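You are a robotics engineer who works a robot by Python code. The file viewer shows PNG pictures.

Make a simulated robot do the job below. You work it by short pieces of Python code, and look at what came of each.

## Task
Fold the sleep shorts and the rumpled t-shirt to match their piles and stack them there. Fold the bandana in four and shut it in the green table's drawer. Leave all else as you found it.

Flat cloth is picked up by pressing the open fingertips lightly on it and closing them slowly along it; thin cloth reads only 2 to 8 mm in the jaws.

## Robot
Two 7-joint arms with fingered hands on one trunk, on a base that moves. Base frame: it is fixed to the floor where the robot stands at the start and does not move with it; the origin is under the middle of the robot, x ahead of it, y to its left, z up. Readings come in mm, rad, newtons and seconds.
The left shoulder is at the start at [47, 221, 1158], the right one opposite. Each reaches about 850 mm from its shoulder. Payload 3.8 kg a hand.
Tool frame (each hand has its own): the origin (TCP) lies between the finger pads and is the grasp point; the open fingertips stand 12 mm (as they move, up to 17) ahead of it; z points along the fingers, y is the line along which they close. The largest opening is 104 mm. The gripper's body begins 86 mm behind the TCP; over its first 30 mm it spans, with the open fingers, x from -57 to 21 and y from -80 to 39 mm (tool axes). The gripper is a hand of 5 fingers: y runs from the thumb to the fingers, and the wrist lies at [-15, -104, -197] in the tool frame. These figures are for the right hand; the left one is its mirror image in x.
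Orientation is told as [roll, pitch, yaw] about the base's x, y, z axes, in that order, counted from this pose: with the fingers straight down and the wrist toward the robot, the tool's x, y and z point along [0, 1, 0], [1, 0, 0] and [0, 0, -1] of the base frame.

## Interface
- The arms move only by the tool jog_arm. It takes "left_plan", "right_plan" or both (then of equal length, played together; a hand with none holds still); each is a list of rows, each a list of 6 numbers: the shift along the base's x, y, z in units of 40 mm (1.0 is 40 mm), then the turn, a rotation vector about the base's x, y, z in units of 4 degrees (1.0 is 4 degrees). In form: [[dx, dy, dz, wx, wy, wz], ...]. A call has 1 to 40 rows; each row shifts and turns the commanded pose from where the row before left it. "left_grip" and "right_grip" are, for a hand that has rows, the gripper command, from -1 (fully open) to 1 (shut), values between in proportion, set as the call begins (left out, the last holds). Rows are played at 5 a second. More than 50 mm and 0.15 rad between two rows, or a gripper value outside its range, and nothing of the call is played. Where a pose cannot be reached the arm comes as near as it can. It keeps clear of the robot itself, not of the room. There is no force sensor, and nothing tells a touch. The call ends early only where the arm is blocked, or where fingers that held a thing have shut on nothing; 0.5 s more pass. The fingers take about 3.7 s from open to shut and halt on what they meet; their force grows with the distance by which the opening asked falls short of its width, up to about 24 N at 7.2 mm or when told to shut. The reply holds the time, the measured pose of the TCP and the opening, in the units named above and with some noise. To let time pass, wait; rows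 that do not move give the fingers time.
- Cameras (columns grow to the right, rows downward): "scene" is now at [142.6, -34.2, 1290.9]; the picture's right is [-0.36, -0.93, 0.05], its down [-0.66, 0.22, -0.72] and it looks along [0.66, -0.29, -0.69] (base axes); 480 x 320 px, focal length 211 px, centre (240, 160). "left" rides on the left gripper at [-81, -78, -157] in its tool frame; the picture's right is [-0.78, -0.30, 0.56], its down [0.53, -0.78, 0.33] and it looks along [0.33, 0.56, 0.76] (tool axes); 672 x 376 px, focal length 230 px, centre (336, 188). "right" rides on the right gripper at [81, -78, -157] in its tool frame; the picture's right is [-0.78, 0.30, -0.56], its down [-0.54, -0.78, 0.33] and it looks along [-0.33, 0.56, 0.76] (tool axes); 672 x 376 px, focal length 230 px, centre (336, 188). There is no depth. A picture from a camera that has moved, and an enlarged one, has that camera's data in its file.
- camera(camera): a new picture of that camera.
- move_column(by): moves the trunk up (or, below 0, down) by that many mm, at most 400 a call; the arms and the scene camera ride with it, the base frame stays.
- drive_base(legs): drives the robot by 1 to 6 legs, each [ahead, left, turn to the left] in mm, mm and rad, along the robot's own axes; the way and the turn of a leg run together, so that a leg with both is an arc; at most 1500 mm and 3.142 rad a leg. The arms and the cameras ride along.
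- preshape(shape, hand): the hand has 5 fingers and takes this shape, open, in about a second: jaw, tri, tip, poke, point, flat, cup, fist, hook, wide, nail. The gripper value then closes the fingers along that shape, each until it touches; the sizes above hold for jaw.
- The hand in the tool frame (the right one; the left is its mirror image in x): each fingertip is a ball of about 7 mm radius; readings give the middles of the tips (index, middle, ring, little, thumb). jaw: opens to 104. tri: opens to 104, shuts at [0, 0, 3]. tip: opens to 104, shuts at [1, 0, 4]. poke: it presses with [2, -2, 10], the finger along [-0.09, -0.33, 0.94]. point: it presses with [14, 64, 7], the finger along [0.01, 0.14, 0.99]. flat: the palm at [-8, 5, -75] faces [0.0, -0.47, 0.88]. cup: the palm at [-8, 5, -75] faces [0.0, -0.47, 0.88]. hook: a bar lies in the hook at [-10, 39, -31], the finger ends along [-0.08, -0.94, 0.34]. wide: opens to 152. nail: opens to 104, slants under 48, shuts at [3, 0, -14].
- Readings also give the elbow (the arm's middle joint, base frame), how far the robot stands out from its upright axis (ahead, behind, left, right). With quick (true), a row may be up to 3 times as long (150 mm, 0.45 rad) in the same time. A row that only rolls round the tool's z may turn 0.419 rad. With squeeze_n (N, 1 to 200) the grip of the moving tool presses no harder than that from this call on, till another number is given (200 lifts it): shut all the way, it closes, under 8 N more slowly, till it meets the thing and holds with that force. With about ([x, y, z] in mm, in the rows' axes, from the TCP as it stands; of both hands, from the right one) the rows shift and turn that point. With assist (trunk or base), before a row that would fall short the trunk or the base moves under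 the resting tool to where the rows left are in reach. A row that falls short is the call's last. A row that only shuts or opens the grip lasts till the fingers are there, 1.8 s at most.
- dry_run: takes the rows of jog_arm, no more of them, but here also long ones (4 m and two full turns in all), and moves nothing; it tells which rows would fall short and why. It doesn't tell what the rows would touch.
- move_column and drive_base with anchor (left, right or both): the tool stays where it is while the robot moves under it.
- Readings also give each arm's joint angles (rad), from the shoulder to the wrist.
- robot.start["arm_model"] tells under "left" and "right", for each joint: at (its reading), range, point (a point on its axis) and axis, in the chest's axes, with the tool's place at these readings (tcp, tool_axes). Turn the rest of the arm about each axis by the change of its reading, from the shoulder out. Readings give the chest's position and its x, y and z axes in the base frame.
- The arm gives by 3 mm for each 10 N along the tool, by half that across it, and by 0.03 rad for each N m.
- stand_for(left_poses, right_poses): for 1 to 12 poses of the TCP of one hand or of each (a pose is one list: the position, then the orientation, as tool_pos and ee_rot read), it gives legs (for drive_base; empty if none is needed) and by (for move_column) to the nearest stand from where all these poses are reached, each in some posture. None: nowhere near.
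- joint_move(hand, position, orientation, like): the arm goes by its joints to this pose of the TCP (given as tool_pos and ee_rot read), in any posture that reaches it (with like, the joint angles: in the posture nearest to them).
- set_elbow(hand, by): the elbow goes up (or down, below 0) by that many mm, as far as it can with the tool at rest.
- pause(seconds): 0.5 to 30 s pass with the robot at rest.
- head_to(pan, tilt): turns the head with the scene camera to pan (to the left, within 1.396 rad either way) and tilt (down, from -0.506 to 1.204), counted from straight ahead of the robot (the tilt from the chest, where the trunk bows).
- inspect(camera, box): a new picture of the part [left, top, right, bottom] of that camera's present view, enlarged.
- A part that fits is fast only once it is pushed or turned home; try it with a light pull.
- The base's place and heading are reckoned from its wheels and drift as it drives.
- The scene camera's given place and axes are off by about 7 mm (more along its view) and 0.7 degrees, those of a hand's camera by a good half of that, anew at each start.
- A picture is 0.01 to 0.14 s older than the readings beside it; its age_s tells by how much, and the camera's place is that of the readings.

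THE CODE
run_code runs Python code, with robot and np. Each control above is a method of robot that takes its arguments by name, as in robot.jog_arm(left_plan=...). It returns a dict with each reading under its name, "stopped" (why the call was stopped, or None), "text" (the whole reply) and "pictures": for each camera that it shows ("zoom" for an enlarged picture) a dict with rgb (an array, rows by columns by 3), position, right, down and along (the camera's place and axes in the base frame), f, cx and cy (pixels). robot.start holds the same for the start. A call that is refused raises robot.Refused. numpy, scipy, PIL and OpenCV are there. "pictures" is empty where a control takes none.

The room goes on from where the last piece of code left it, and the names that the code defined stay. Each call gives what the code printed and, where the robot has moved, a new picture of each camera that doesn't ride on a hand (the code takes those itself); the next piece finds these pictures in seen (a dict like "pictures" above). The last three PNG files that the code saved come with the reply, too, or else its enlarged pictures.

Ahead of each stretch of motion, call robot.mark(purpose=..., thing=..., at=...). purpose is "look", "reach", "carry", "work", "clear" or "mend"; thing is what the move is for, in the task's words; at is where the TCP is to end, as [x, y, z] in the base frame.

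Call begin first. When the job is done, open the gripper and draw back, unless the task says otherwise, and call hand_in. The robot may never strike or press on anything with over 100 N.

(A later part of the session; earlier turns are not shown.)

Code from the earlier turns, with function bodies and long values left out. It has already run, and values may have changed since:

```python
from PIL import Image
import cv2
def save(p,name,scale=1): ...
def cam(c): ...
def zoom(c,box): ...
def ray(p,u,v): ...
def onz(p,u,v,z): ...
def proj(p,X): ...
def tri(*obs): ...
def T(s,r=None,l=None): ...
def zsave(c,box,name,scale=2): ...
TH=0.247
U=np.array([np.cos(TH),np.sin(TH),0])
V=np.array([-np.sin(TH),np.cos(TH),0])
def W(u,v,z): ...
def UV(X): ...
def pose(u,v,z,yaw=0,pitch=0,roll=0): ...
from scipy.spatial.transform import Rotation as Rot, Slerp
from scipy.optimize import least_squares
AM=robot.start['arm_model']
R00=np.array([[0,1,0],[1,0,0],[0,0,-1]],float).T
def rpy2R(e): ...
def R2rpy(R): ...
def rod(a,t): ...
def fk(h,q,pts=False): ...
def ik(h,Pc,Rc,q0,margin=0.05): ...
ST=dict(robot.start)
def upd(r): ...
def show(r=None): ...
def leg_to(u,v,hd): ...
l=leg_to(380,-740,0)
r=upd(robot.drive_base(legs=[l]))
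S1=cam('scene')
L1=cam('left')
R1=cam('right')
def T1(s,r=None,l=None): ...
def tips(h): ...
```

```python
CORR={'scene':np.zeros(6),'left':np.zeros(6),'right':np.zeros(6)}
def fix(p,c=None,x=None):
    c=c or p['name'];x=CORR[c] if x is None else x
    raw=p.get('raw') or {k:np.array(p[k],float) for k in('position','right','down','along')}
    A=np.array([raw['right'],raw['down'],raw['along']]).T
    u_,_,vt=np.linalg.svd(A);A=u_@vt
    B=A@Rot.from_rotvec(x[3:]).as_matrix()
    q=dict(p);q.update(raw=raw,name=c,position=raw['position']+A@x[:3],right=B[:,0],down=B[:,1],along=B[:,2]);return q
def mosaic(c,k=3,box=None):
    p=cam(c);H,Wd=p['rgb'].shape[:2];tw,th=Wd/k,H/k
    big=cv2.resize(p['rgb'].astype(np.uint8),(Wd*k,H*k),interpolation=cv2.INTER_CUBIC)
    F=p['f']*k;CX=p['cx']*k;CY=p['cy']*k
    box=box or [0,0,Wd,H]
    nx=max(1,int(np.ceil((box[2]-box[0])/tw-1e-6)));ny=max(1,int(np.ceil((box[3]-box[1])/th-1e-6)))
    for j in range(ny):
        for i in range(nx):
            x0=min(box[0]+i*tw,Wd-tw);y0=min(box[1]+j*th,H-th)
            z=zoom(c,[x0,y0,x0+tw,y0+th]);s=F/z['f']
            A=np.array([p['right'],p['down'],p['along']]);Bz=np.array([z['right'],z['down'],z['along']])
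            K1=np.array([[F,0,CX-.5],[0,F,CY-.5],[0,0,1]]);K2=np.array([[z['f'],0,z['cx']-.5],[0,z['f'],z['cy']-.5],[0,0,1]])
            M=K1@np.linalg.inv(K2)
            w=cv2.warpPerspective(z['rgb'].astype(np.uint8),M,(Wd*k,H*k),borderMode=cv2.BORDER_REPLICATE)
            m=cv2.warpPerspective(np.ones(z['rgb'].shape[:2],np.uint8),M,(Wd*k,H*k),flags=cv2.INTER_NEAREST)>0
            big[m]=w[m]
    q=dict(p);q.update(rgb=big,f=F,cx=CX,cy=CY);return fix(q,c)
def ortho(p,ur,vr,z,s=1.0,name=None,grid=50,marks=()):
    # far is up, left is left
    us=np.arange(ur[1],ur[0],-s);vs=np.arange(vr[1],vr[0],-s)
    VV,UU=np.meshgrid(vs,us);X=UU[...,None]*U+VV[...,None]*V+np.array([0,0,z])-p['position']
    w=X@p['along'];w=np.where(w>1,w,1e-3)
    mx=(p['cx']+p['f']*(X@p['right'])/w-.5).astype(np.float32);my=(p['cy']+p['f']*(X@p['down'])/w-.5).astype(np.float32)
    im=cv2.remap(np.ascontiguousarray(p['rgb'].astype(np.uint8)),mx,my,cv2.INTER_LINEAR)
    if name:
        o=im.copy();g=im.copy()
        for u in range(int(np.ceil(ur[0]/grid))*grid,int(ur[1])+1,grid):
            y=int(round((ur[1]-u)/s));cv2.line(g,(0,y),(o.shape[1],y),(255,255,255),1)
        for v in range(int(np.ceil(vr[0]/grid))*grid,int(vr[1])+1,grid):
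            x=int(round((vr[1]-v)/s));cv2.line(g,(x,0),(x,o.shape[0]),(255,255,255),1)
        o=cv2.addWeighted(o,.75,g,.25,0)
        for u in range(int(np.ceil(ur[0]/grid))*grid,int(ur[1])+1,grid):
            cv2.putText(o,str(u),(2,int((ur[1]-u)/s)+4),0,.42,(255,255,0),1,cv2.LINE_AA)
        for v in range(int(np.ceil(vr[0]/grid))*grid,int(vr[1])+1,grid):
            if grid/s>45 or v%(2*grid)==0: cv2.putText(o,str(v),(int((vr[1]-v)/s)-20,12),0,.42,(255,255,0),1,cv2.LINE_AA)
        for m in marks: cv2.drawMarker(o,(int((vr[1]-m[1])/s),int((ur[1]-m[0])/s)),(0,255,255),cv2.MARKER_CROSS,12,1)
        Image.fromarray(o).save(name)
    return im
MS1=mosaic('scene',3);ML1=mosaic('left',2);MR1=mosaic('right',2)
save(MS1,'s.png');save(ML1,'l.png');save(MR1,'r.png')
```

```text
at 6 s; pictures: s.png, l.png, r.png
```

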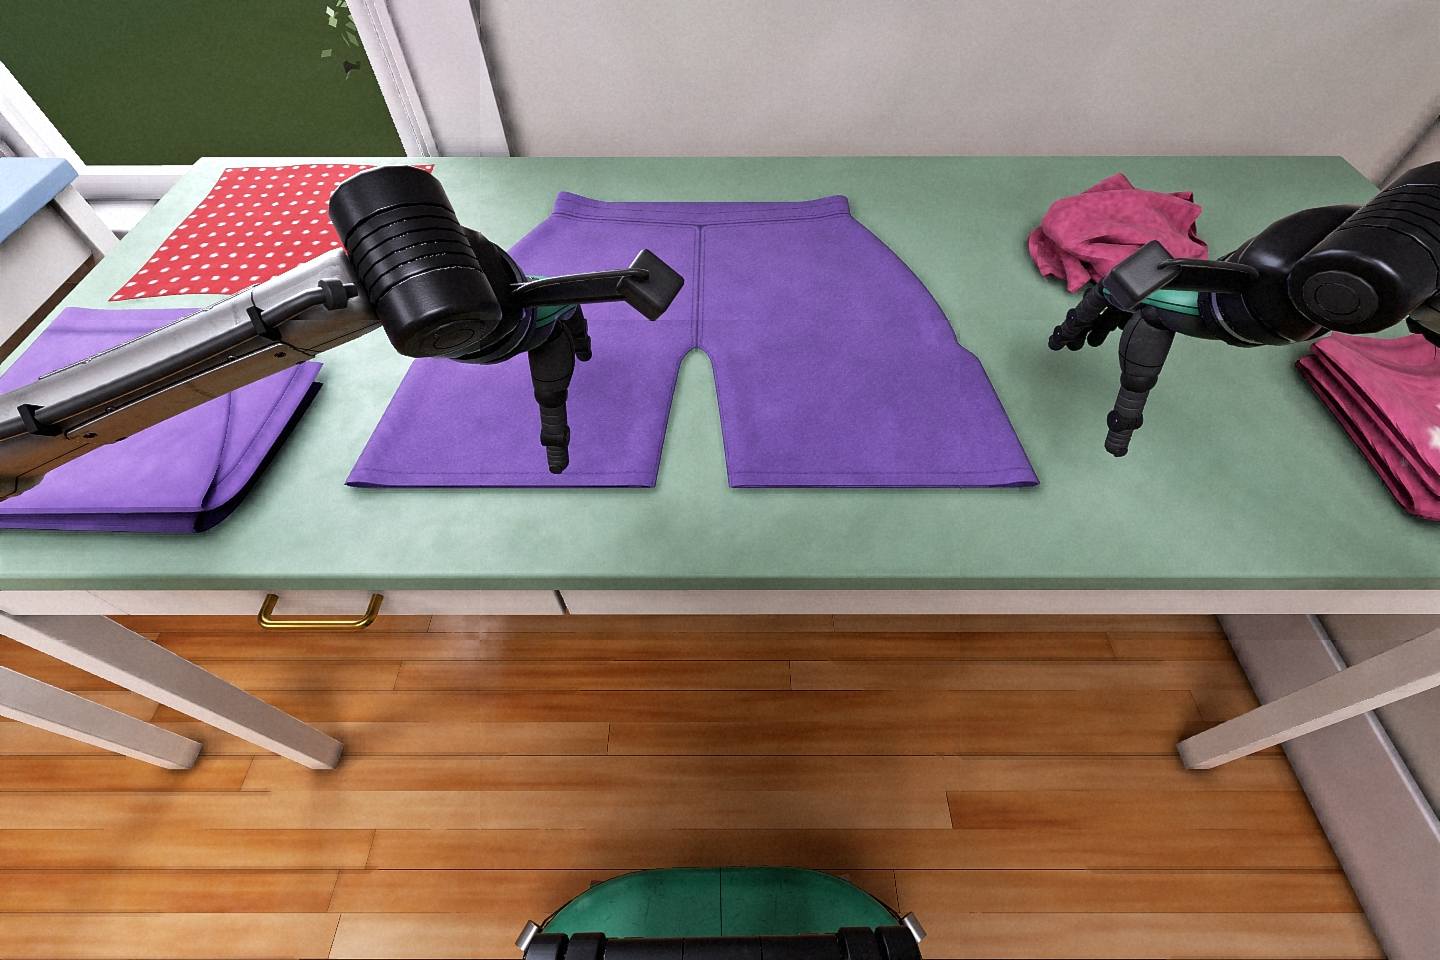

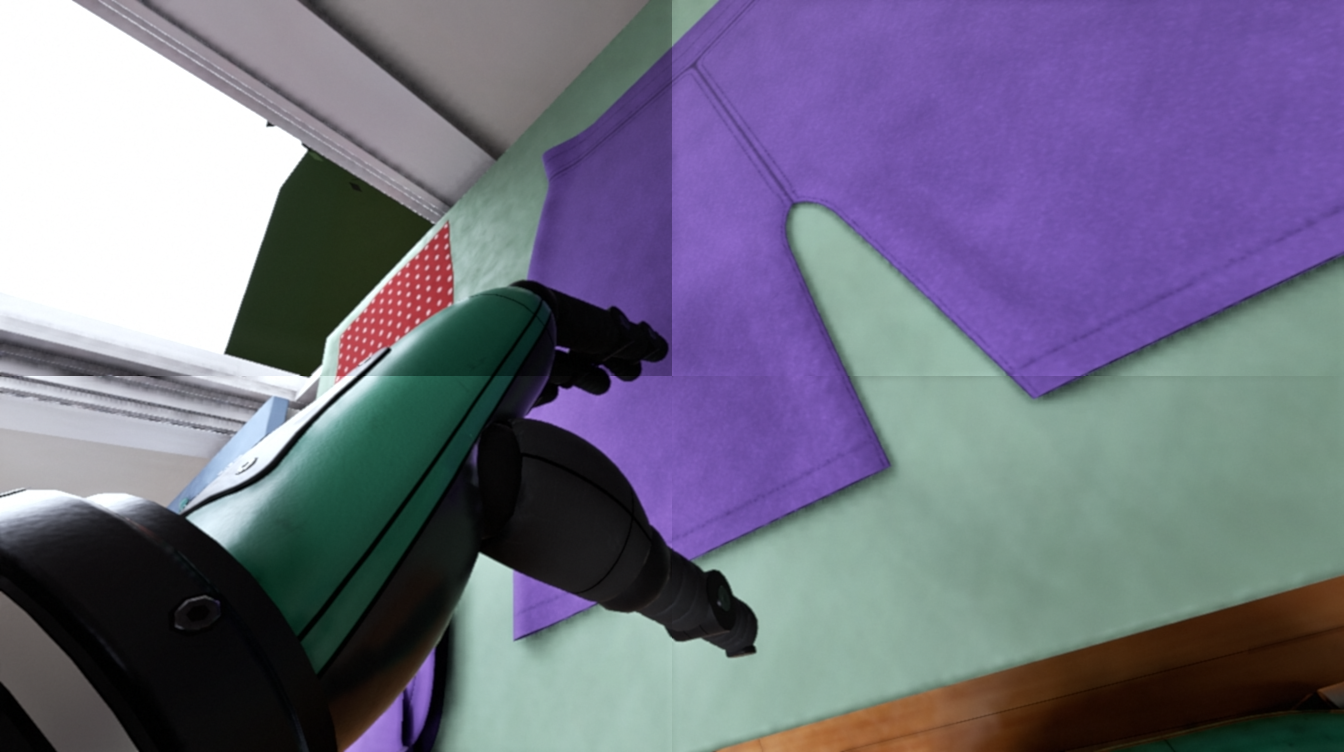

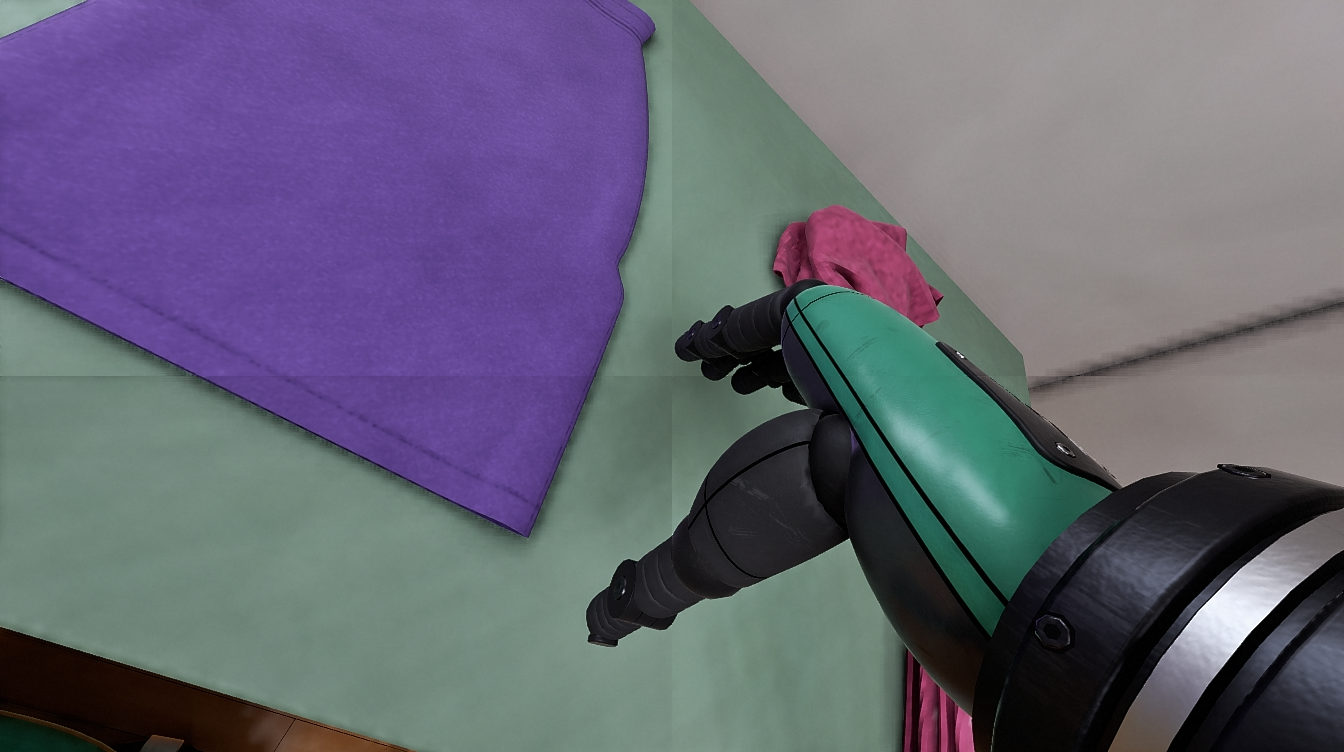

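```python
PT={'hemL':[(MS1,345,484),(ML1,514,640)],'hemLi':[(MS1,655,486),(ML1,890,465)],'hemRi':[(MS1,730,486),(ML1,1037,397)],'hemR':[(MS1,1040,484),(MR1,529,537)],
'crotch':[(MS1,697,348),(ML1,797,202)],'seam':[(MS1,699,226),(ML1,697,64)],'wL':[(MS1,561,192),(ML1,543,153)],'wR':[(MS1,847,197),(MR1,655,28)],'notch':[(MS1,957,342),(MR1,618,265)],
'BR':[(MS1,1341,156),(MR1,1022,353)],'BL':[(MS1,201,157),(ML1,327,335)]}
DZ={k:5 for k in PT};DZ['BR']=DZ['BL']=0
FRONT=[(MS1,0,577),(MS1,1439,576),(ML1,720,750),(ML1,1343,561),(MR1,0,627),(MR1,410,750)]
BACK=[(MS1,520,156),(MS1,1300,156),(ML1,497,160),(ML1,650,0),(MR1,690,0),(MR1,1022,353)]
KN=[(MS1,557,462,tips('left')[4]),(MS1,1117,444,tips('right')[4]),(MS1,1057,341,tips('right')[0])]
names=list(PT)
def res(x,verbose=False):
    C={'scene':x[0:6],'left':x[6:12],'right':x[12:18]};zt,uf,ub,th=x[18:22];out=[]
    F={id(p):fix(p,x=C[p['name']]) for p in (MS1,ML1,MR1)}
    for i,n in enumerate(names):
        X=np.r_[x[22+2*i:24+2*i],zt+DZ[n]]
        for p,a,b in PT[n]: out+=list((proj(F[id(p)],X)-[a,b])/1.5)
    nn=np.array([np.cos(th),np.sin(th),0]);c0=W(0,-730,0)
    for L,uu in((FRONT,uf),(BACK,ub)):
        for p,a,b in L: out.append(((onz(F[id(p)],a,b,zt)-c0)@nn-uu)/(1.5 if L is FRONT else 4))
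    for p,a,b,X in KN: out+=list((proj(F[id(p)],X)-[a,b])/5)
    if verbose: print(np.array(out))
    for c,s in(('scene',1),('left',.65),('right',.65)): out+=list(C[c][:3]/(5*s))+list(C[c][3:]/(.008*s))
    return np.array(out)
x0=np.r_[np.zeros(18),800,783,1500,TH,np.concatenate([onz(*PT[n][0],805)[:2] for n in names])]
s=least_squares(res,x0,x_scale='jac',loss='soft_l1');res(s.x,True)
cov=np.linalg.inv(s.jac.T@s.jac);print('zt',s.x[18],'+-',np.sqrt(cov[18,18]),'front,back',s.x[19:21],'th',round(s.x[21],4))
for i,c in enumerate(('scene','left','right')): CORR[c]=s.x[6*i:6*i+6];print(c,CORR[c][:3],np.degrees(CORR[c][3:]).round(2).tolist())
for i,n in enumerate(names): print(n,UV(np.r_[s.x[22+2*i:24+2*i],0]))
ZT=s.x[18]
MS1=fix(MS1);_=ortho(MS1,(740,1540),(-1700,100),ZT+4,1.3,'o.png',100)
```

```text
[-0.4  0.7  0.2 -0.5 -0.5 -0.1  0.2 -0.1 -0.1  0.1  0.  -0.  -0.  -0.
  0.   0.   0.6 -0.3 -0.1  0.3  1.4  0.6 -1.1  0.  -0.3 -1.   1.3  0.4
 -0.7  0.1  0.3  0.3  1.   0.5 -0.1 -0.7 -0.2 -0.1  0.1  0.2  0.5 -0.4
 -0.4  0.6 -0.3 -0.3 -0.5  1.9  0.3 -0.1  0.7 -0.3 -0.4  0.1  0.1 -0.1
 -0.  -1.1 -0.6  0.6 -0.5  0.8]
zt 808.1909065167683 +- 4.546483759959394 front,back [ 776.9 1468.1] th 0.2299
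scene [-0.8 -0.3  3.8] [-0.22, 0.37, 0.63]
left [1.  4.3 2.6] [-0.32, -0.06, -0.23]
right [ 0.7 -1.7 -1.6] [-0.07, 0.18, 0.08]
hemL [ 872.1 -397.3    0. ]
hemLi [ 866.  -676.7    0. ]
hemRi [ 864.5 -744.7    0. ]
hemR [  861.8 -1024.1     0. ]
crotch [1048.5 -715.3    0. ]
seam [1277.2 -718.5    0. ]
wL [1369.3 -525.7    0. ]
wR [1344.4 -914.4    0. ]
notch [1050.9 -996.3    0. ]
BR [ 1451.5 -1658.7     0. ]
BL [1484.1   19.7    0. ]
at 6 s; pictures: o.png
```

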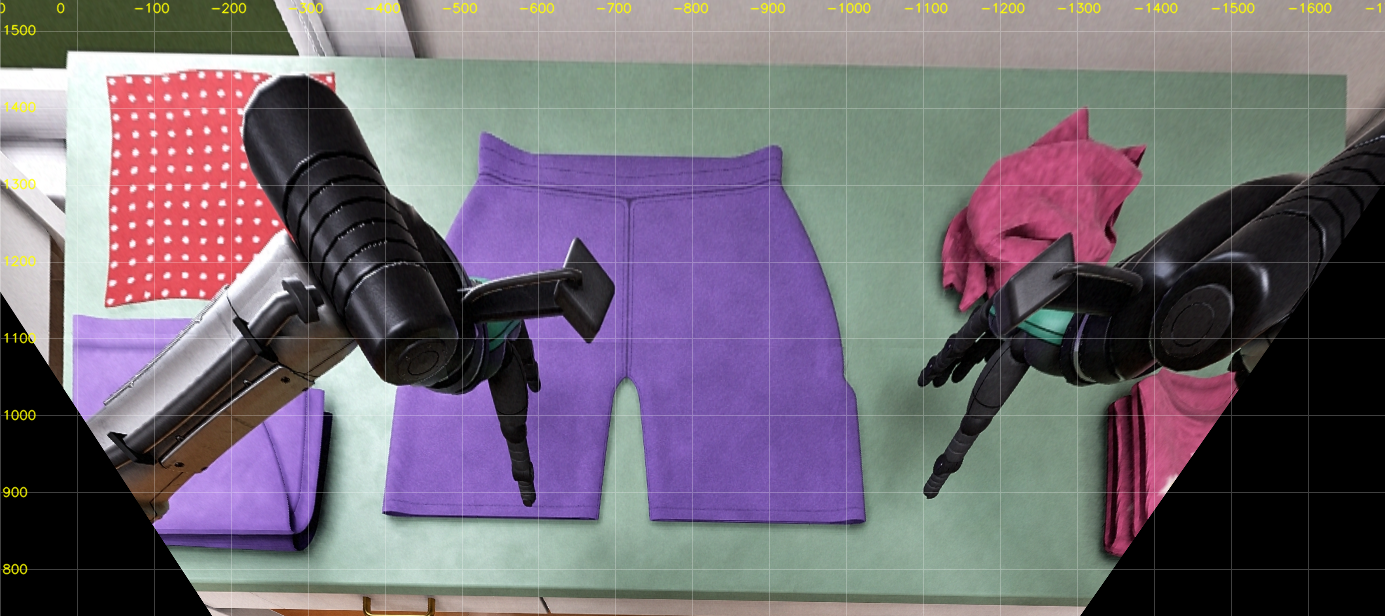

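```python
PW={n:np.r_[s.x[22+2*i:24+2*i],0] for i,n in enumerate(names)}
TH=0.230;U=np.array([np.cos(TH),np.sin(TH),0]);V=np.array([-np.sin(TH),np.cos(TH),0])
for n in PW: print(n,UV(PW[n]))
print('front',UV(onz(MS1,720,576.5,ZT)));show()
def Rh(yaw=0,pitch=0,roll=0):
    # degrees, in the table's axes; pitch<0 lifts the fingers forward
    return rpy2R([np.radians(roll),np.radians(pitch),np.radians(yaw)+TH])
def P(u,v,z,yaw=0,pitch=0,roll=0): return (W(u,v,z),Rh(yaw,pitch,roll))
def cur(h): return (np.array(ST[h+'_tool_pos'],float),rpy2R(ST[h+'_ee_rot']))
def rows_of(seq):
    return [[*((b[0]-a[0])/40).tolist(),*(np.degrees(Rot.from_matrix(b[1]@a[1].T).as_rotvec())/4).tolist()] for a,b in zip(seq[:-1],seq[1:])]
from scipy.interpolate import PchipInterpolator
def paths(wps,step=35,rstep=0.12,n=None,ease=True):
    # wps: hand -> list of poses (equal lengths, start included); flowing path through them
    m=len(next(iter(wps.values())));d=np.zeros(m-1)
    for h,w in wps.items():
        for i in range(m-1):
            d[i]=max(d[i],np.linalg.norm(w[i+1][0]-w[i][0])/step,Rot.from_matrix(w[i+1][1]@w[i][1].T).magnitude()/rstep,1e-3)
    T=np.r_[0,np.cumsum(d)];N=n or max(1,int(np.ceil(T[-1]+(1.5 if ease and T[-1]>1.5 else 0))))
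    while True:
        wt=np.ones(N)
        if ease and N>=4: wt[0]=.5;wt[-1]=.35;wt[-2]=.75
        t=np.clip(np.r_[0,np.cumsum(wt)]/wt.sum()*T[-1],0,T[-1]);out={}
        for h,w in wps.items():
            pp=PchipInterpolator(T,np.array([a[0] for a in w]))(t) if m>2 else w[0][0]+np.outer(t/T[-1],w[1][0]-w[0][0])
            rr=Slerp(T,Rot.from_matrix(np.array([a[1] for a in w])))(t).as_matrix()
            out[h]=rows_of(list(zip(pp,rr)))
        a=np.concatenate([np.array(v) for v in out.values()])
        if np.linalg.norm(a[:,:3],axis=1).max()*40<49 and np.radians(np.linalg.norm(a[:,3:],axis=1).max()*4)<.147: return out
        N+=1
def virt(pose,stand):
    # a pose as it would lie to the robot from that stand, moved to where the robot is now
    x,y,h=ST['robot x, y, heading'];b=W(stand[0],stand[1],0);Rz=Rot.from_euler('z',h-TH-np.radians(stand[2])).as_matrix()
    return (Rz@(pose[0]-b)+[x,y,0],Rz@pose[1])
def dry(left=None,right=None,stand=None,full=False):
    kw={}
    for h,w in(('left',left),('right',right)):
        if w: kw[h+'_plan']=rows_of([cur(h)]+[virt(a,stand) if stand else a for a in w])
    t=robot.dry_run(**kw)['text'];print(t if full else '\n'.join(l for l in t.split('\n') if 'fingertips' not in l))
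```

```text
hemL [ 878.7 -382.4    0. ]
hemLi [ 877.4 -661.9    0. ]
hemRi [ 877.1 -729.9    0. ]
hemR [  879.1 -1009.3     0. ]
crotch [1060.5 -697.4    0. ]
seam [1289.2 -696.6    0. ]
wL [1378.1 -502.3    0. ]
wR [1359.8 -891.5    0. ]
notch [1067.7 -978.3    0. ]
BR [ 1479.5 -1633.8     0. ]
BL [1483.6   44.9    0. ]
front [ 788.8 -721.1  808.2]
left uvz [ 896.5 -598.8  907.7] rot [0.0, -0.0, 0.25] w 103.7 q [1.14, 0.83, -1.13, 2.1, 0.66, -1.48, 1.14]
right uvz [  913.  -1023.8   898.3] rot [0.01, -0.0, 0.25] w 103.7 q [0.61, 1.23, -0.54, 2.04, -2.25, 1.15, -2.45]
t 6.1 base [558.7, -612.0, 0.243] uv [ 404.5 -723.3    0. ] chest [562.4, -612.2, 1162.9] bow 0.13 out [580.0, 390.0, 490.0, 570.0]
at 6 s; pictures: none, as the robot has not moved
```

```python
zg=ZT+18
for st in ((555,-620,20),(555,-640,25),(545,-620,25),(560,-640,30)):
    print(st)
    dry([P(915,-420,900,-45),P(915,-420,zg,-45),P(920,-550,zg+130,-45)],[P(1200,-700,920,40),P(1325,-537,zg,40),P(1325,-556,zg+80,40)],st)
    st2=(st[0],st[1]-280,st[2])
    dry([P(920,-830,zg+130,-45),P(920,-900,zg+100,-55),P(915,-972,zg+10,-65)],[P(1325,-836,zg+80,40),P(1325,-846,zg+50,40),P(1325,-855,zg+10,40)],st2)
```

```text
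(555, -620, 20)
right hand would fall short: row 2, 3 (row 2: joint 7 at its end (1 is at the shoulder); short by 89.0 mm and 0.0 rad; another posture of the arm reaches the last pose; with assist the robot looks for a place from which the rows are in reach)
right hand would fall short: row 1, 2, 3 (row 1: joint 7 at its end (1 is at the shoulder); short by 40.0 mm and 0.052 rad; another posture of the arm reaches the last pose; with assist the robot looks for a place from which the rows are in reach)
(555, -640, 25)
right hand would fall short: row 2, 3 (row 2: joint 7 at its end (1 is at the shoulder); short by 53.0 mm and 0.0 rad; another posture of the arm reaches the last pose; with assist the robot looks for a place from which the rows are in reach)
right hand would fall short: row 1, 2, 3 (row 1: joint 7 at its end (1 is at the shoulder); short by 19.0 mm and 0.035 rad; another posture of the arm reaches the last pose; with assist the robot looks for a place from which the rows are in reach)
(545, -620, 25)
right hand would fall short: row 2, 3 (row 2: joint 7 at its end (1 is at the shoulder); short by 82.0 mm and 0.0 rad; another posture of the arm reaches the last pose; with assist the robot looks for a place from which the rows are in reach)
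right hand would fall short: row 1, 2, 3 (row 1: joint 7 at its end (1 is at the shoulder); short by 32.0 mm and 0.052 rad; another posture of the arm reaches the last pose; with assist the robot looks for a place from which the rows are in reach)
(560, -640, 30)
right hand would fall short: row 2, 3 (row 2: joint 7 at its end (1 is at the shoulder); short by 17.0 mm and 0.0 rad; another posture of the arm reaches the last pose; with assist the robot looks for a place from which the rows are in reach)
right hand would fall short: row 2, 3 (row 2: joint 7 at its end (1 is at the shoulder); short by 24.0 mm and 0.017 rad; another posture of the arm reaches the last pose; with assist the robot looks for a place from which the rows are in reach)
at 6 s; pictures: scene
```

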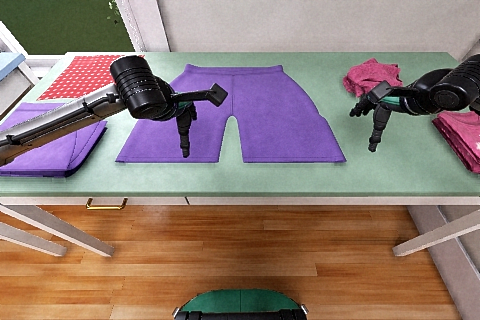

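```python
def chest(stand=None):
    c=np.array(ST['chest position']);A=np.array(ST['chest axes']).T
    return c,A
def ikw(h,pose,q0,stand=None):
    if stand: pose=virt(pose,stand)
    c,A=chest();q,e,er=ik(h,A.T@(pose[0]-c),A.T@pose[1],np.array(q0,float));Pj=fk(h,q,True)[2]
    return q,e,er,A@Pj[3]+c
qr=[0.9,1.0,-0.8,1.5,0.8,-1.2,0.8]
st=(555,-635,22)
for ps in (P(1050,-850,950,25),P(1200,-700,920,40),P(1325,-537,zg,40),P(1325,-537,zg,25),P(1325,-556,zg+80,40)):
    q,e,er,el=ikw('right',ps,qr,st);qr=q;print(np.round(q,2).tolist(),round(e,1),round(er,3),el[2])
ql=ST['left_joint angles']
for ps,s_ in ((P(915,-420,zg,-45),st),(P(915,-972,zg+10,-65),(555,-915,22))):
    q,e,er,el=ikw('left',ps,ql,s_);ql=q;print(np.round(q,2).tolist(),round(e,1),round(er,3),el[2])
print('yaw range, right, hand at 450,-200')
for q0 in (ST['right_joint angles'],[0.9,1.0,-0.8,1.9,0.8,-1.2,0.8]):
  for yw in (-60,-30,0,30,60,90,120):
    q,e,er,el=ikw('right',P(405+480,-723-150,zg,yw),q0);print(yw,np.round(q,2).tolist(),round(e,1),round(er,3),round(el[2]))
```

```text
[-0.08, 0.66, 0.63, 2.35, 0.92, -1.67, 0.06] 0.0 0.0 937.0939102026412
[0.65, 0.48, -0.01, 1.69, 0.66, -1.56, -0.19] 0.0 0.0 947.2442007419263
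[1.39, 0.08, -0.47, 0.19, 0.73, -0.81, -0.42] 2.8 0.012 1093.904933736058
[1.45, 0.02, -0.58, 0.08, 0.6, -0.75, -0.04] 1.8 0.008 1108.1702411630724
[1.58, 0.09, -0.47, 0.08, 0.75, -0.96, -0.46] 6.3 0.031 1147.7734693710968
[0.97, 0.92, -1.17, 2.05, 1.2, -0.94, -0.16] 0.0 0.0 1034.381702970013
[1.07, 0.17, -1.39, 1.81, 0.97, -1.11, 0.01] 0.0 0.0 990.5294419786466
yaw range, right, hand at 450,-200
-60 [1.18, 0.62, -1.38, 1.85, -2.53, 1.96, -1.0] 0.0 0.0 1036
-30 [0.86, 0.72, -1.07, 2.03, -2.81, 1.73, -1.6] 0.0 0.0 992
0 [0.63, 0.82, -0.81, 2.1, -2.74, 1.38, -2.18] 0.0 0.0 979
30 [0.65, 0.94, -0.78, 2.04, -2.34, 1.07, -2.77] 0.0 0.0 1004
60 [2.13, 0.86, -2.52, 1.97, -1.77, 0.26, -2.95] 8.7 0.109 1221
90 [2.08, 0.82, -2.52, 2.01, -2.16, 0.2, -2.95] 35.5 0.401 1214
120 [1.37, 0.18, -2.52, 0.08, -2.81, -1.88, -2.2] 46.9 0.492 1041
-60 [1.18, 0.62, -1.38, 1.85, 0.61, -1.96, 2.14] 0.0 0.0 1037
-30 [0.8, 0.7, -1.0, 2.03, 0.28, -1.74, 1.48] 0.0 0.0 979
0 [0.76, 0.89, -0.96, 2.1, 0.46, -1.34, 1.05] 0.0 0.0 1004
30 [0.79, 1.01, -0.95, 2.04, 0.83, -1.0, 0.44] 0.0 0.0 1030
60 [0.77, 0.95, -0.83, 1.86, 1.31, -1.02, -0.39] 0.0 0.0 1019
90 [0.79, 0.76, -0.71, 1.62, 1.51, -1.37, -1.03] 0.0 0.0 994
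120 [0.92, 0.59, -0.74, 1.37, 1.54, -1.71, -1.52] 0.0 0.0 995
at 6 s; pictures: none, as the robot has not moved
```

```python
def G(w): return float(np.clip(1-2*w/104,-1,1))
def go(left=None,right=None,lg=None,rg=None,step=35,rstep=0.12,n=None,quiet=False,start=None,**kw):
    wps={}
    for h,w in(('left',left),('right',right)):
        if w: wps[h]=[(start or {}).get(h) or cur(h)]+list(w)
    rows=paths(wps,step,rstep,n)
    for h in rows: kw[h+'_plan']=rows[h]
    if lg is not None: kw['left_grip']=lg
    if rg is not None: kw['right_grip']=rg
    r=upd(robot.jog_arm(**kw))
    for h in wps:
        e=cur(h)[0]-wps[h][-1][0]
        if np.linalg.norm(e)>3: print(h,'off by',UV(e))
    if r['stopped']: print('STOPPED',r['stopped'])
    if not quiet: show()
    return r
st=(555,-635,22)
robot.mark(purpose='reach',thing='sleep shorts',at=W(1325,-537,zg).tolist())
r=go([virt(P(915,-420,1020,-45),st)],[P(920,-1010,1010,4)],lg=G(46),rg=G(46))
print(ST['left_fingertips'],ST['right_fingertips'])
tp=virt(P(1150,-700,1030,30),st)
q,e,er,el=ikw('right',tp,[0.9,1.0,-0.95,1.8,0.7,-1.3,0.8]);print(q,e)
r=upd(robot.joint_move(hand='right',position=tp[0].tolist(),orientation=R2rpy(tp[1]).tolist(),like=q.tolist()));show(r)
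r=upd(robot.move_column(by=-80));show(r)
print(ST['left_fingertips'],ST['right_fingertips'],ST['left_elbow'],ST['right_elbow'])
```

```text
left uvz [ 818.5 -653.4 1021. ] rot [0.0, -0.0, -0.92] w 46.2 q [1.3, 0.89, -0.95, 2.13, 1.52, -1.31, -0.02]
right uvz [  919.2 -1009.7  1010.2] rot [-0.0, 0.0, 0.3] w 45.8 q [0.9, 1.14, -0.5, 2.03, -2.08, 1.44, -2.57]
t 8.8 base [558.8, -612.0, 0.243] uv [ 404.6 -723.3    0. ] chest [562.0, -611.8, 1163.2] bow 0.129 out [580.0, 390.0, 510.0, 560.0]
[[-5.7, 30.9, 4.2], [11.3, 29.5, 3.9], [26.6, 31.1, 0.8], [42.6, 32.9, -12.7], [0.1, -29.8, 3.0]] [[6.0, 29.9, 4.3], [-10.9, 30.0, 4.0], [-27.1, 30.9, -0.3], [-42.6, 33.1, -11.8], [-0.5, -31.1, 2.8]]
[ 1.1  1.1 -0.7  1.9  1.2 -1.4  0.5] 0.0022804479778740535
left uvz [ 818.2 -653.4 1020.1] rot [0.0, -0.0, -0.92] w 46.2 q [1.3, 0.89, -0.95, 2.13, 1.52, -1.31, -0.02]
right uvz [ 935.6 -999.5 1029.9] rot [-0.0, -0.0, 0.38] w 45.8 q [1.08, 1.12, -0.63, 1.95, 1.13, -1.43, 0.49]
t 14.1 base [558.8, -612.0, 0.243] uv [ 404.6 -723.3    0. ] chest [562.3, -611.8, 1162.4] bow 0.13 out [600.0, 390.0, 510.0, 560.0]
left uvz [ 818.1 -653.6  941.6] rot [0.0, -0.0, -0.92] w 46.2 q [1.2, 0.8, -0.68, 2.23, 1.44, -1.5, 0.04]
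right uvz [ 935.5 -999.9  951.9] rot [0.0, -0.01, 0.38] w 45.8 q [0.98, 1.08, -0.35, 2.05, 1.1, -1.56, 0.48]
t 15.6 base [558.8, -612.0, 0.243] uv [ 404.6 -723.3    0. ] chest [591.5, -604.4, 1077.8] bow 0.236 out [600.0, 390.0, 490.0, 550.0]
[[-5.7, 30.9, 4.2], [11.3, 29.5, 3.9], [26.6, 31.1, 0.8], [42.6, 32.9, -12.7], [0.1, -29.8, 3.0]] [[6.0, 29.9, 4.3], [-10.9, 30.0, 4.0], [-27.2, 30.3, 0.1], [-42.6, 33.1, -11.8], [-0.5, -31.1, 2.8]] [715.0, -144.1, 963.0] [860.9, -1025.1, 979.0]
at 16 s; pictures: scene
```

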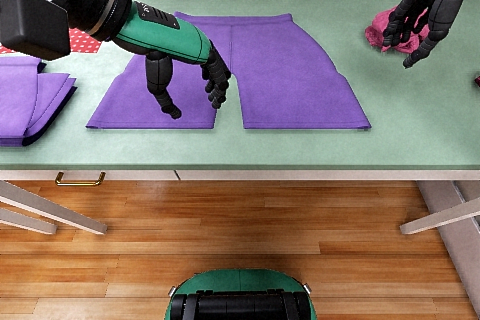

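```python
p=fix(seen['scene'],'scene')
for z in (400,600,700,810): print(z,UV(onz(p,240,290,z))[:2]-[404.6,-723.3],UV(onz(p,172,295,z))[:2]-[404.6,-723.3])
for st in ((545,-635,22),(550,-630,20)):
    dry([P(915,-420,zg,-45),P(920,-550,zg+130,-45)],[P(1325,-537,zg,40),P(1325,-556,zg+80,40)],st)
    st2=(st[0],st[1]-280,st[2])
    dry([P(920,-830,zg+130,-45),P(920,-900,zg+100,-55),P(915,-972,zg+10,-65)],[P(1325,-836,zg+80,40),P(1325,-846,zg+50,40),P(1325,-855,zg+10,40)],st2)
    print(ikw('right',P(1325,-537,zg,40),ST['right_joint angles'],st))
```

```text
400 [162.6   2.4] [149.4 212.7]
600 [166.8   2.4] [157.  158.4]
700 [168.9   2.5] [160.8 131.3]
810 [171.2   2.5] [165.  101.4]
every row is in reach
every row is in reach
(array([ 1.4,  0.3, -0.7,  0.8,  0.8, -1.1, -0.1]), np.float64(0.022657392207925255), np.float64(0.00010087694601054638), array([ 962.4, -818. ,  981.5]))
every row is in reach
every row is in reach
(array([ 1.4,  0.3, -0.7,  0.8,  0.8, -1.1, -0.1]), np.float64(0.023508743485980945), np.float64(0.00010495885978498162), array([ 962.9, -806.5,  982.7]))
at 16 s; pictures: scene
```

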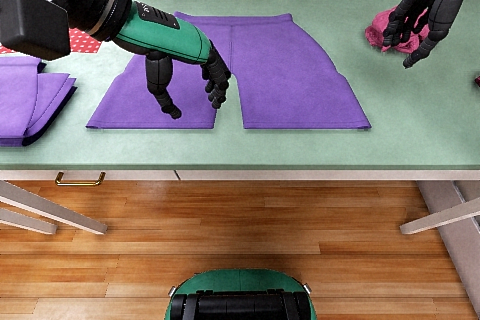

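```python
r=upd(robot.drive_base(legs=[leg_to(540,-632,np.radians(20))]));show(r)
r=upd(robot.head_to(pan=-0.3,tilt=0.6))
r=go([P(915,-420,zg+45,-45)],[P(1325,-537,zg+45,40)])
MS=mosaic('scene',3);ML=mosaic('left',2);MR=mosaic('right',2)
save(MS,'s.png')
def tm(h): return [UV(t) for t in tips(h)]
a=ortho(ML,(800,1100),(-600,-300),ZT+4,.5,'l.png',marks=tm('left'));b=ortho(MR,(1200,1500),(-700,-400),ZT+4,.5,'r.png',marks=tm('right'))
```

```text
left uvz [ 904.9 -425.8  940.8] rot [0.0, 0.0, -0.58] w 46.2 q [1.2, 0.8, -0.69, 2.23, 1.44, -1.5, 0.04]
right uvz [1131.9 -712.5  950.1] rot [0.0, -0.0, 0.72] w 45.8 q [0.98, 1.08, -0.35, 2.05, 1.1, -1.56, 0.48]
t 17.6 base [664.6, -491.3, 0.588] uv [ 535.1 -629.9    0. ] chest [696.9, -473.3, 1077.9] bow 0.236 out [600.0, 380.0, 490.0, 550.0]
left uvz [ 915.  -419.8  871.1] rot [0.0, 0.0, -0.56] w 46.2 q [1.04, 0.84, -0.75, 2.23, 1.3, -1.36, -0.02]
right uvz [1324.7 -537.8  871.4] rot [-0.01, -0.0, 0.93] w 45.8 q [1.52, 0.28, -0.7, 0.72, 0.85, -1.18, -0.14]
t 21.4 base [664.7, -491.0, 0.588] uv [ 535.3 -629.6    0. ] chest [697.3, -471.7, 1077.9] bow 0.237 out [840.0, 380.0, 500.0, 360.0]
at 21 s; pictures: scene, s.png, l.png, r.png
```

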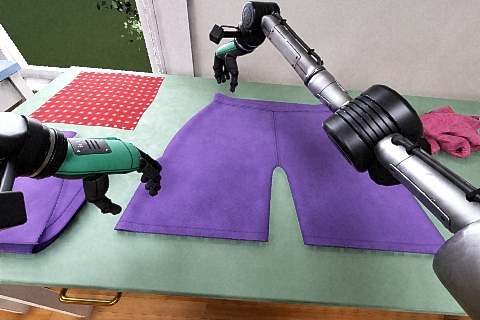

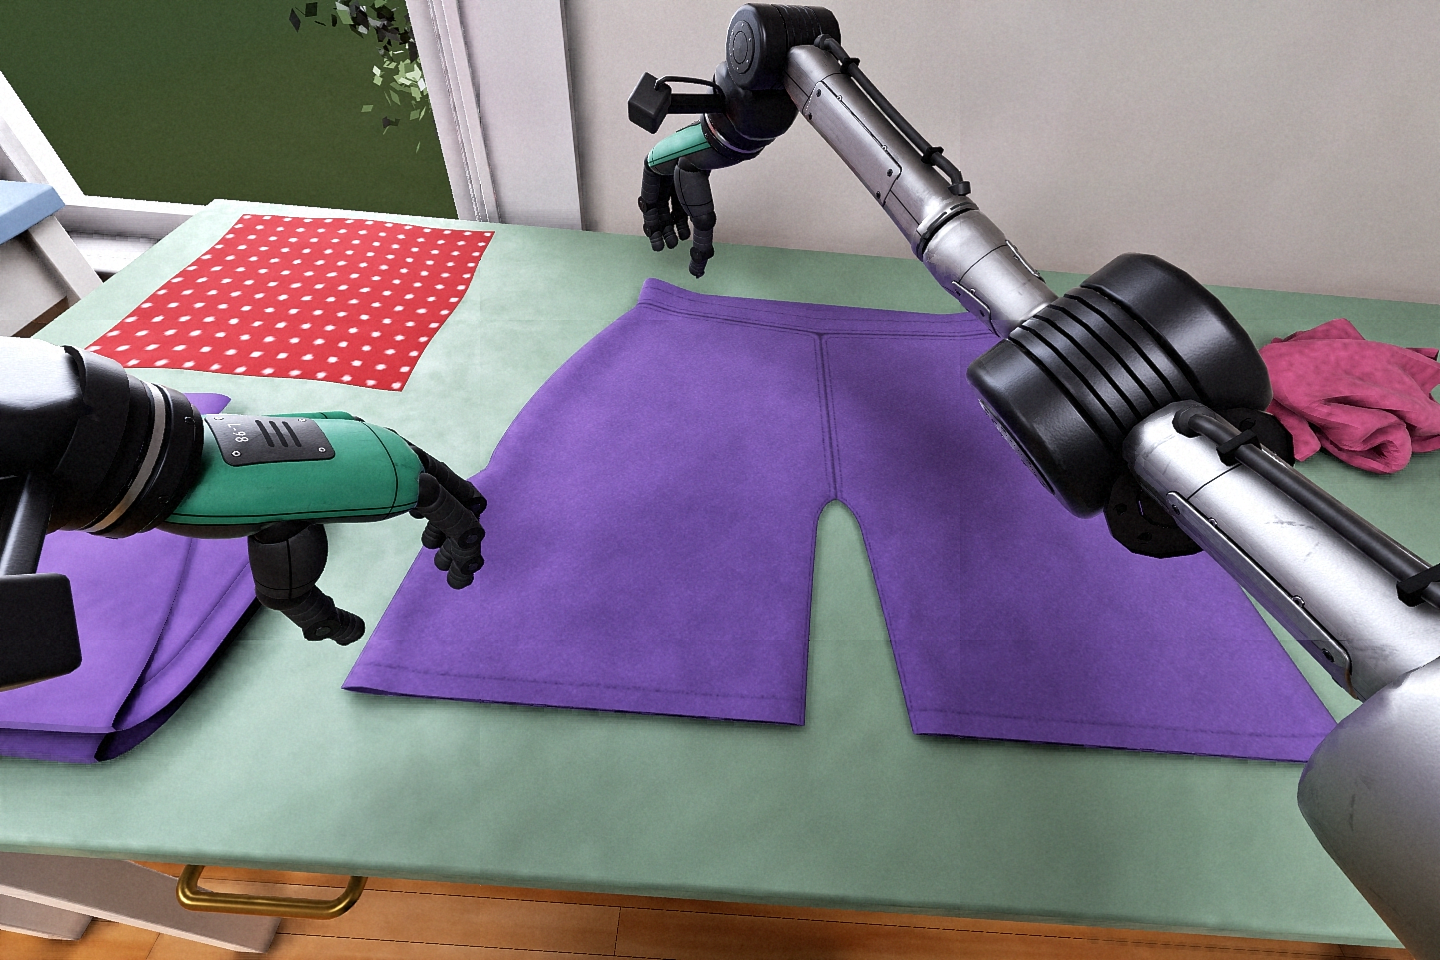

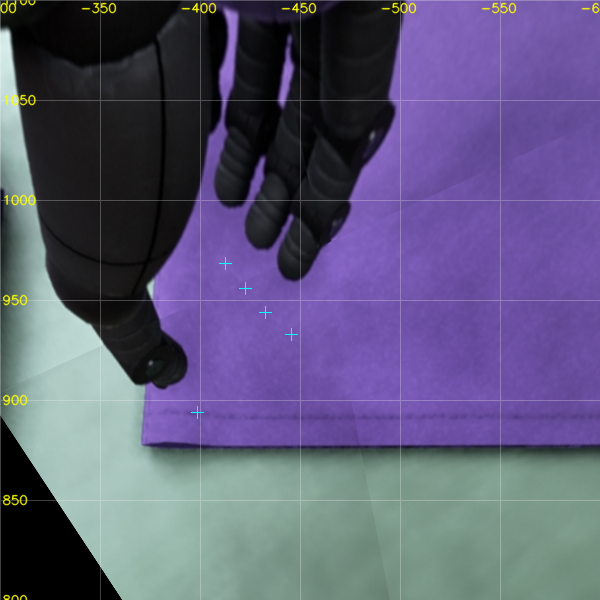

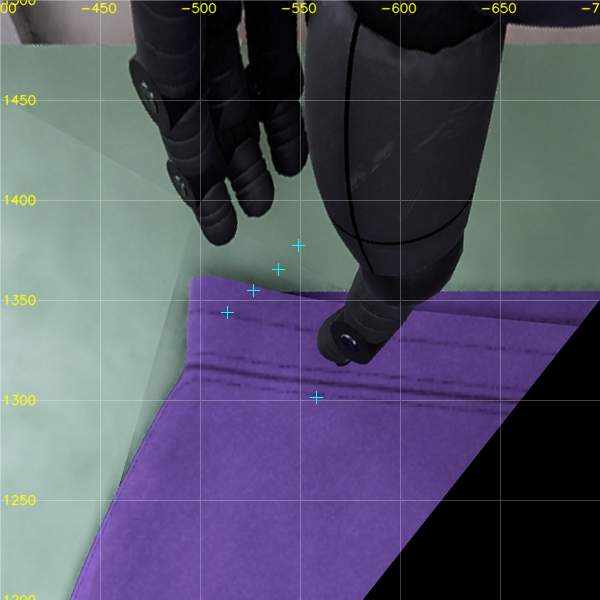

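```python
_=ortho(MS,(760,1520),(-1100,80),ZT+4,1.0,'o.png',50)
r=go([P(912,-405,833,-45)],[P(1320,-527,833,40)],step=15)
def down(hands,dz=2.5,nmax=10,lag=1.6):
    z0={h:ST[h+'_tool_pos'][2] for h in hands};cmd={h:0 for h in hands};act=list(hands)
    for i in range(nmax):
        r=upd(robot.jog_arm(**{h+'_plan':[[0,0,-dz/40,0,0,0]] for h in act}))
        for h in list(act):
            cmd[h]+=dz;l=ST[h+'_tool_pos'][2]-(z0[h]-cmd[h])
            print(h,'z',ST[h+'_tool_pos'][2],'lag',round(l,1),'w',ST[h+'_grip_width'],'tipz',[round(t[2],1) for t in tips(h)],r['stopped'])
            if l>lag: act.remove(h)
        if not act or r['stopped']: break
down(['left','right'],nmax=8)
show()
```

```text
left uvz [ 912.1 -405.4  833.9] rot [0.0, 0.0, -0.56] w 46.2 q [0.94, 0.9, -0.76, 2.22, 1.26, -1.27, -0.1]
right uvz [1319.5 -527.1  833.6] rot [0.01, 0.0, 0.93] w 45.8 q [1.46, 0.26, -0.7, 0.71, 0.84, -1.11, -0.13]
t 23.5 base [664.7, -491.0, 0.588] uv [ 535.3 -629.6    0. ] chest [697.3, -471.6, 1077.9] bow 0.237 out [840.0, 380.0, 510.0, 350.0]
left z 831.4 lag 0.0 w 46.2 tipz [np.float64(827.1), np.float64(827.4), np.float64(830.5), np.float64(844.0), np.float64(828.5)] None
right z 831.5 lag 0.4 w 45.8 tipz [np.float64(827.2), np.float64(827.3), np.float64(831.1), np.float64(842.8), np.float64(828.8)] None
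left z 829.2 lag 0.3 w 46.2 tipz [np.float64(824.9), np.float64(825.2), np.float64(828.3), np.float64(841.8), np.float64(826.3)] None
right z 829.0 lag 0.4 w 45.8 tipz [np.float64(824.8), np.float64(824.9), np.float64(828.7), np.float64(840.4), np.float64(826.2)] None
left z 826.7 lag 0.3 w 46.2 tipz [np.float64(822.4), np.float64(822.7), np.float64(825.8), np.float64(839.3), np.float64(823.8)] None
right z 826.3 lag 0.2 w 45.8 tipz [np.float64(822.0), np.float64(822.2), np.float64(826.0), np.float64(837.8), np.float64(823.5)] None
left z 823.6 lag -0.3 w 46.2 tipz [np.float64(819.3), np.float64(819.6), np.float64(822.7), np.float64(836.2), np.float64(820.7)] None
right z 823.8 lag 0.2 w 45.8 tipz [np.float64(819.6), np.float64(819.7), np.float64(823.5), np.float64(835.2), np.float64(821.0)] None
left z 821.2 lag -0.2 w 46.2 tipz [np.float64(816.9), np.float64(817.2), np.float64(820.3), np.float64(833.8), np.float64(818.3)] None
right z 821.6 lag 0.5 w 45.8 tipz [np.float64(817.4), np.float64(817.5), np.float64(821.3), np.float64(833.0), np.float64(818.8)] None
left z 818.6 lag -0.3 w 46.2 tipz [np.float64(814.3), np.float64(814.6), np.float64(817.7), np.float64(831.2), np.float64(815.7)] None
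right z 818.8 lag 0.2 w 45.8 tipz [np.float64(814.6), np.float64(814.7), np.float64(818.5), np.float64(830.2), np.float64(816.0)] None
left z 816.6 lag 0.2 w 46.2 tipz [np.float64(812.3), np.float64(812.7), np.float64(815.8), np.float64(829.3), np.float64(813.7)] None
right z 816.1 lag 0.0 w 46.0 tipz [np.float64(811.9), np.float64(812.1), np.float64(815.9), np.float64(827.7), np.float64(813.2)] None
left z 815.7 lag 1.8 w 46.5 tipz [np.float64(811.5), np.float64(811.8), np.float64(815.0), np.float64(828.5), np.float64(812.7)] None
right z 815.6 lag 2.0 w 46.2 tipz [np.float64(811.6), np.float64(811.7), np.float64(815.5), np.float64(827.3), np.float64(812.6)] None
left uvz [ 911.9 -406.   815.7] rot [0.0, 0.0, -0.56] w 46.5 q [0.9, 0.91, -0.78, 2.21, 1.23, -1.23, -0.12]
right uvz [1319.8 -526.7  815.6] rot [0.01, -0.01, 0.92] w 46.2 q [1.44, 0.25, -0.7, 0.69, 0.83, -1.07, -0.14]
t 28.5 base [664.7, -491.0, 0.588] uv [ 535.3 -629.6    0. ] chest [696.7, -472.0, 1078.1] bow 0.236 out [840.0, 380.0, 510.0, 350.0]
at 28 s; pictures: scene, o.png
```

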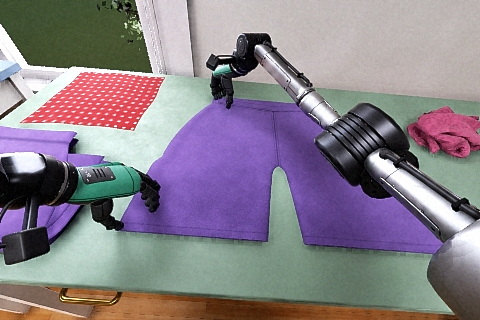

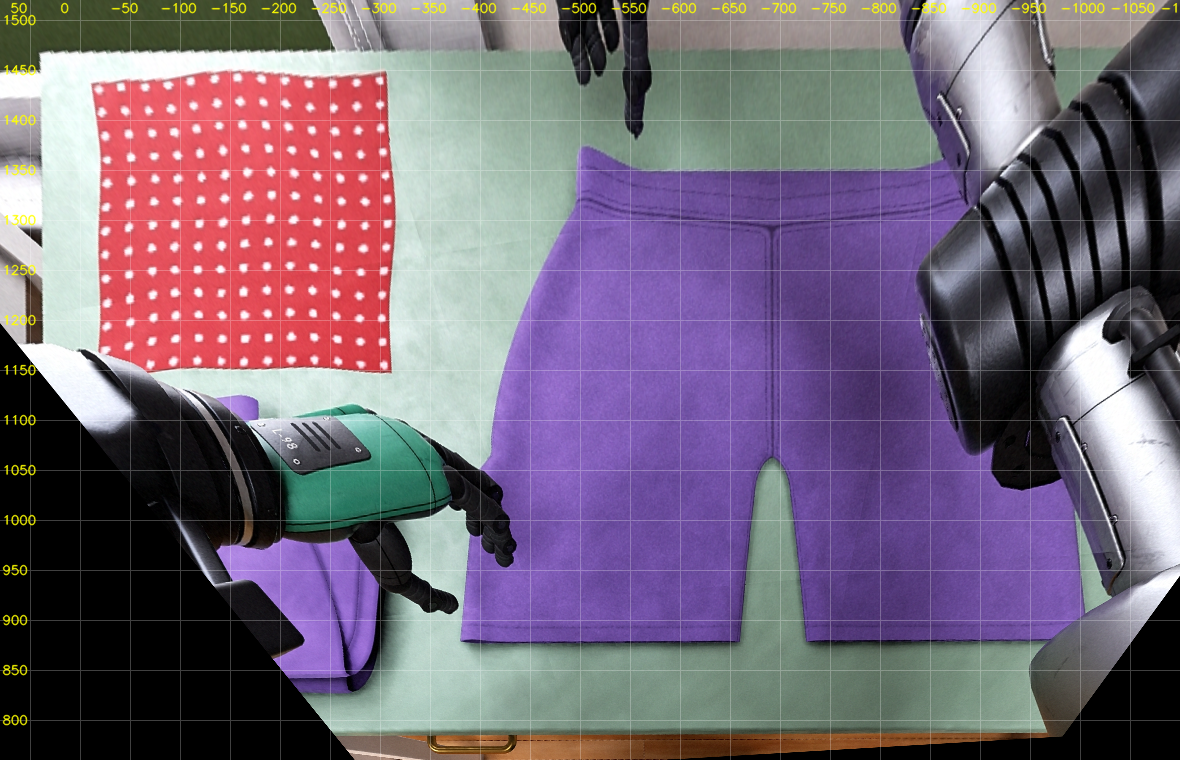

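```python
ZT=803.0
Z6=[0,0,0,0,0,0]
r=upd(robot.jog_arm(left_plan=[Z6]*9,right_plan=[Z6]*9,left_grip=1,right_grip=1));show(r)
print(ST['left_fingertips'],ST['right_fingertips'])
robot.mark(purpose='work',thing='sleep shorts',at=W(915,-975,825).tolist())
r=go([P(914,-420,860,-45)],[P(1320,-532,850,40)],step=12)
MS=mosaic('scene',3);ML=mosaic('left',2);MR=mosaic('right',2)
save(MS,'s.png');save(ML,'l.png');save(MR,'r.png')
```

```text
left uvz [ 912.3 -406.2  816.1] rot [0.0, -0.01, -0.55] w 4.6 q [0.9, 0.91, -0.78, 2.22, 1.23, -1.22, -0.12]
right uvz [1319.3 -527.1  816. ] rot [0.01, -0.0, 0.93] w 0.0 q [1.44, 0.25, -0.7, 0.69, 0.83, -1.08, -0.15]
t 32.8 base [664.7, -491.0, 0.588] uv [ 535.3 -629.6    0. ] chest [696.6, -472.2, 1078.0] bow 0.236 out [820.0, 380.0, 510.0, 350.0]
[[-6.9, 15.3, 3.9], [11.4, 17.3, 2.4], [28.0, 10.0, 0.4], [43.5, 10.7, -12.6], [-1.0, 1.4, 2.1]] [[6.6, 0.1, 3.0], [-11.5, 2.3, 4.6], [-26.9, 0.7, 0.8], [-43.7, 2.3, -12.0], [-2.3, -0.7, 2.3]]
right off by [ 1.3  0.7 -3.2]
left uvz [ 913.4 -418.6  857.8] rot [-0.0, 0.0, -0.55] w 4.4 q [1.0, 0.85, -0.76, 2.23, 1.28, -1.34, -0.04]
right uvz [1321.3 -531.3  846.8] rot [0.0, 0.0, 0.94] w 0.0 q [1.48, 0.26, -0.69, 0.7, 0.84, -1.14, -0.15]
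t 34.5 base [664.7, -491.0, 0.588] uv [ 535.3 -629.6    0. ] chest [697.5, -471.7, 1077.9] bow 0.237 out [820.0, 380.0, 500.0, 350.0]
at 36 s; pictures: scene, s.png, l.png, r.png
```

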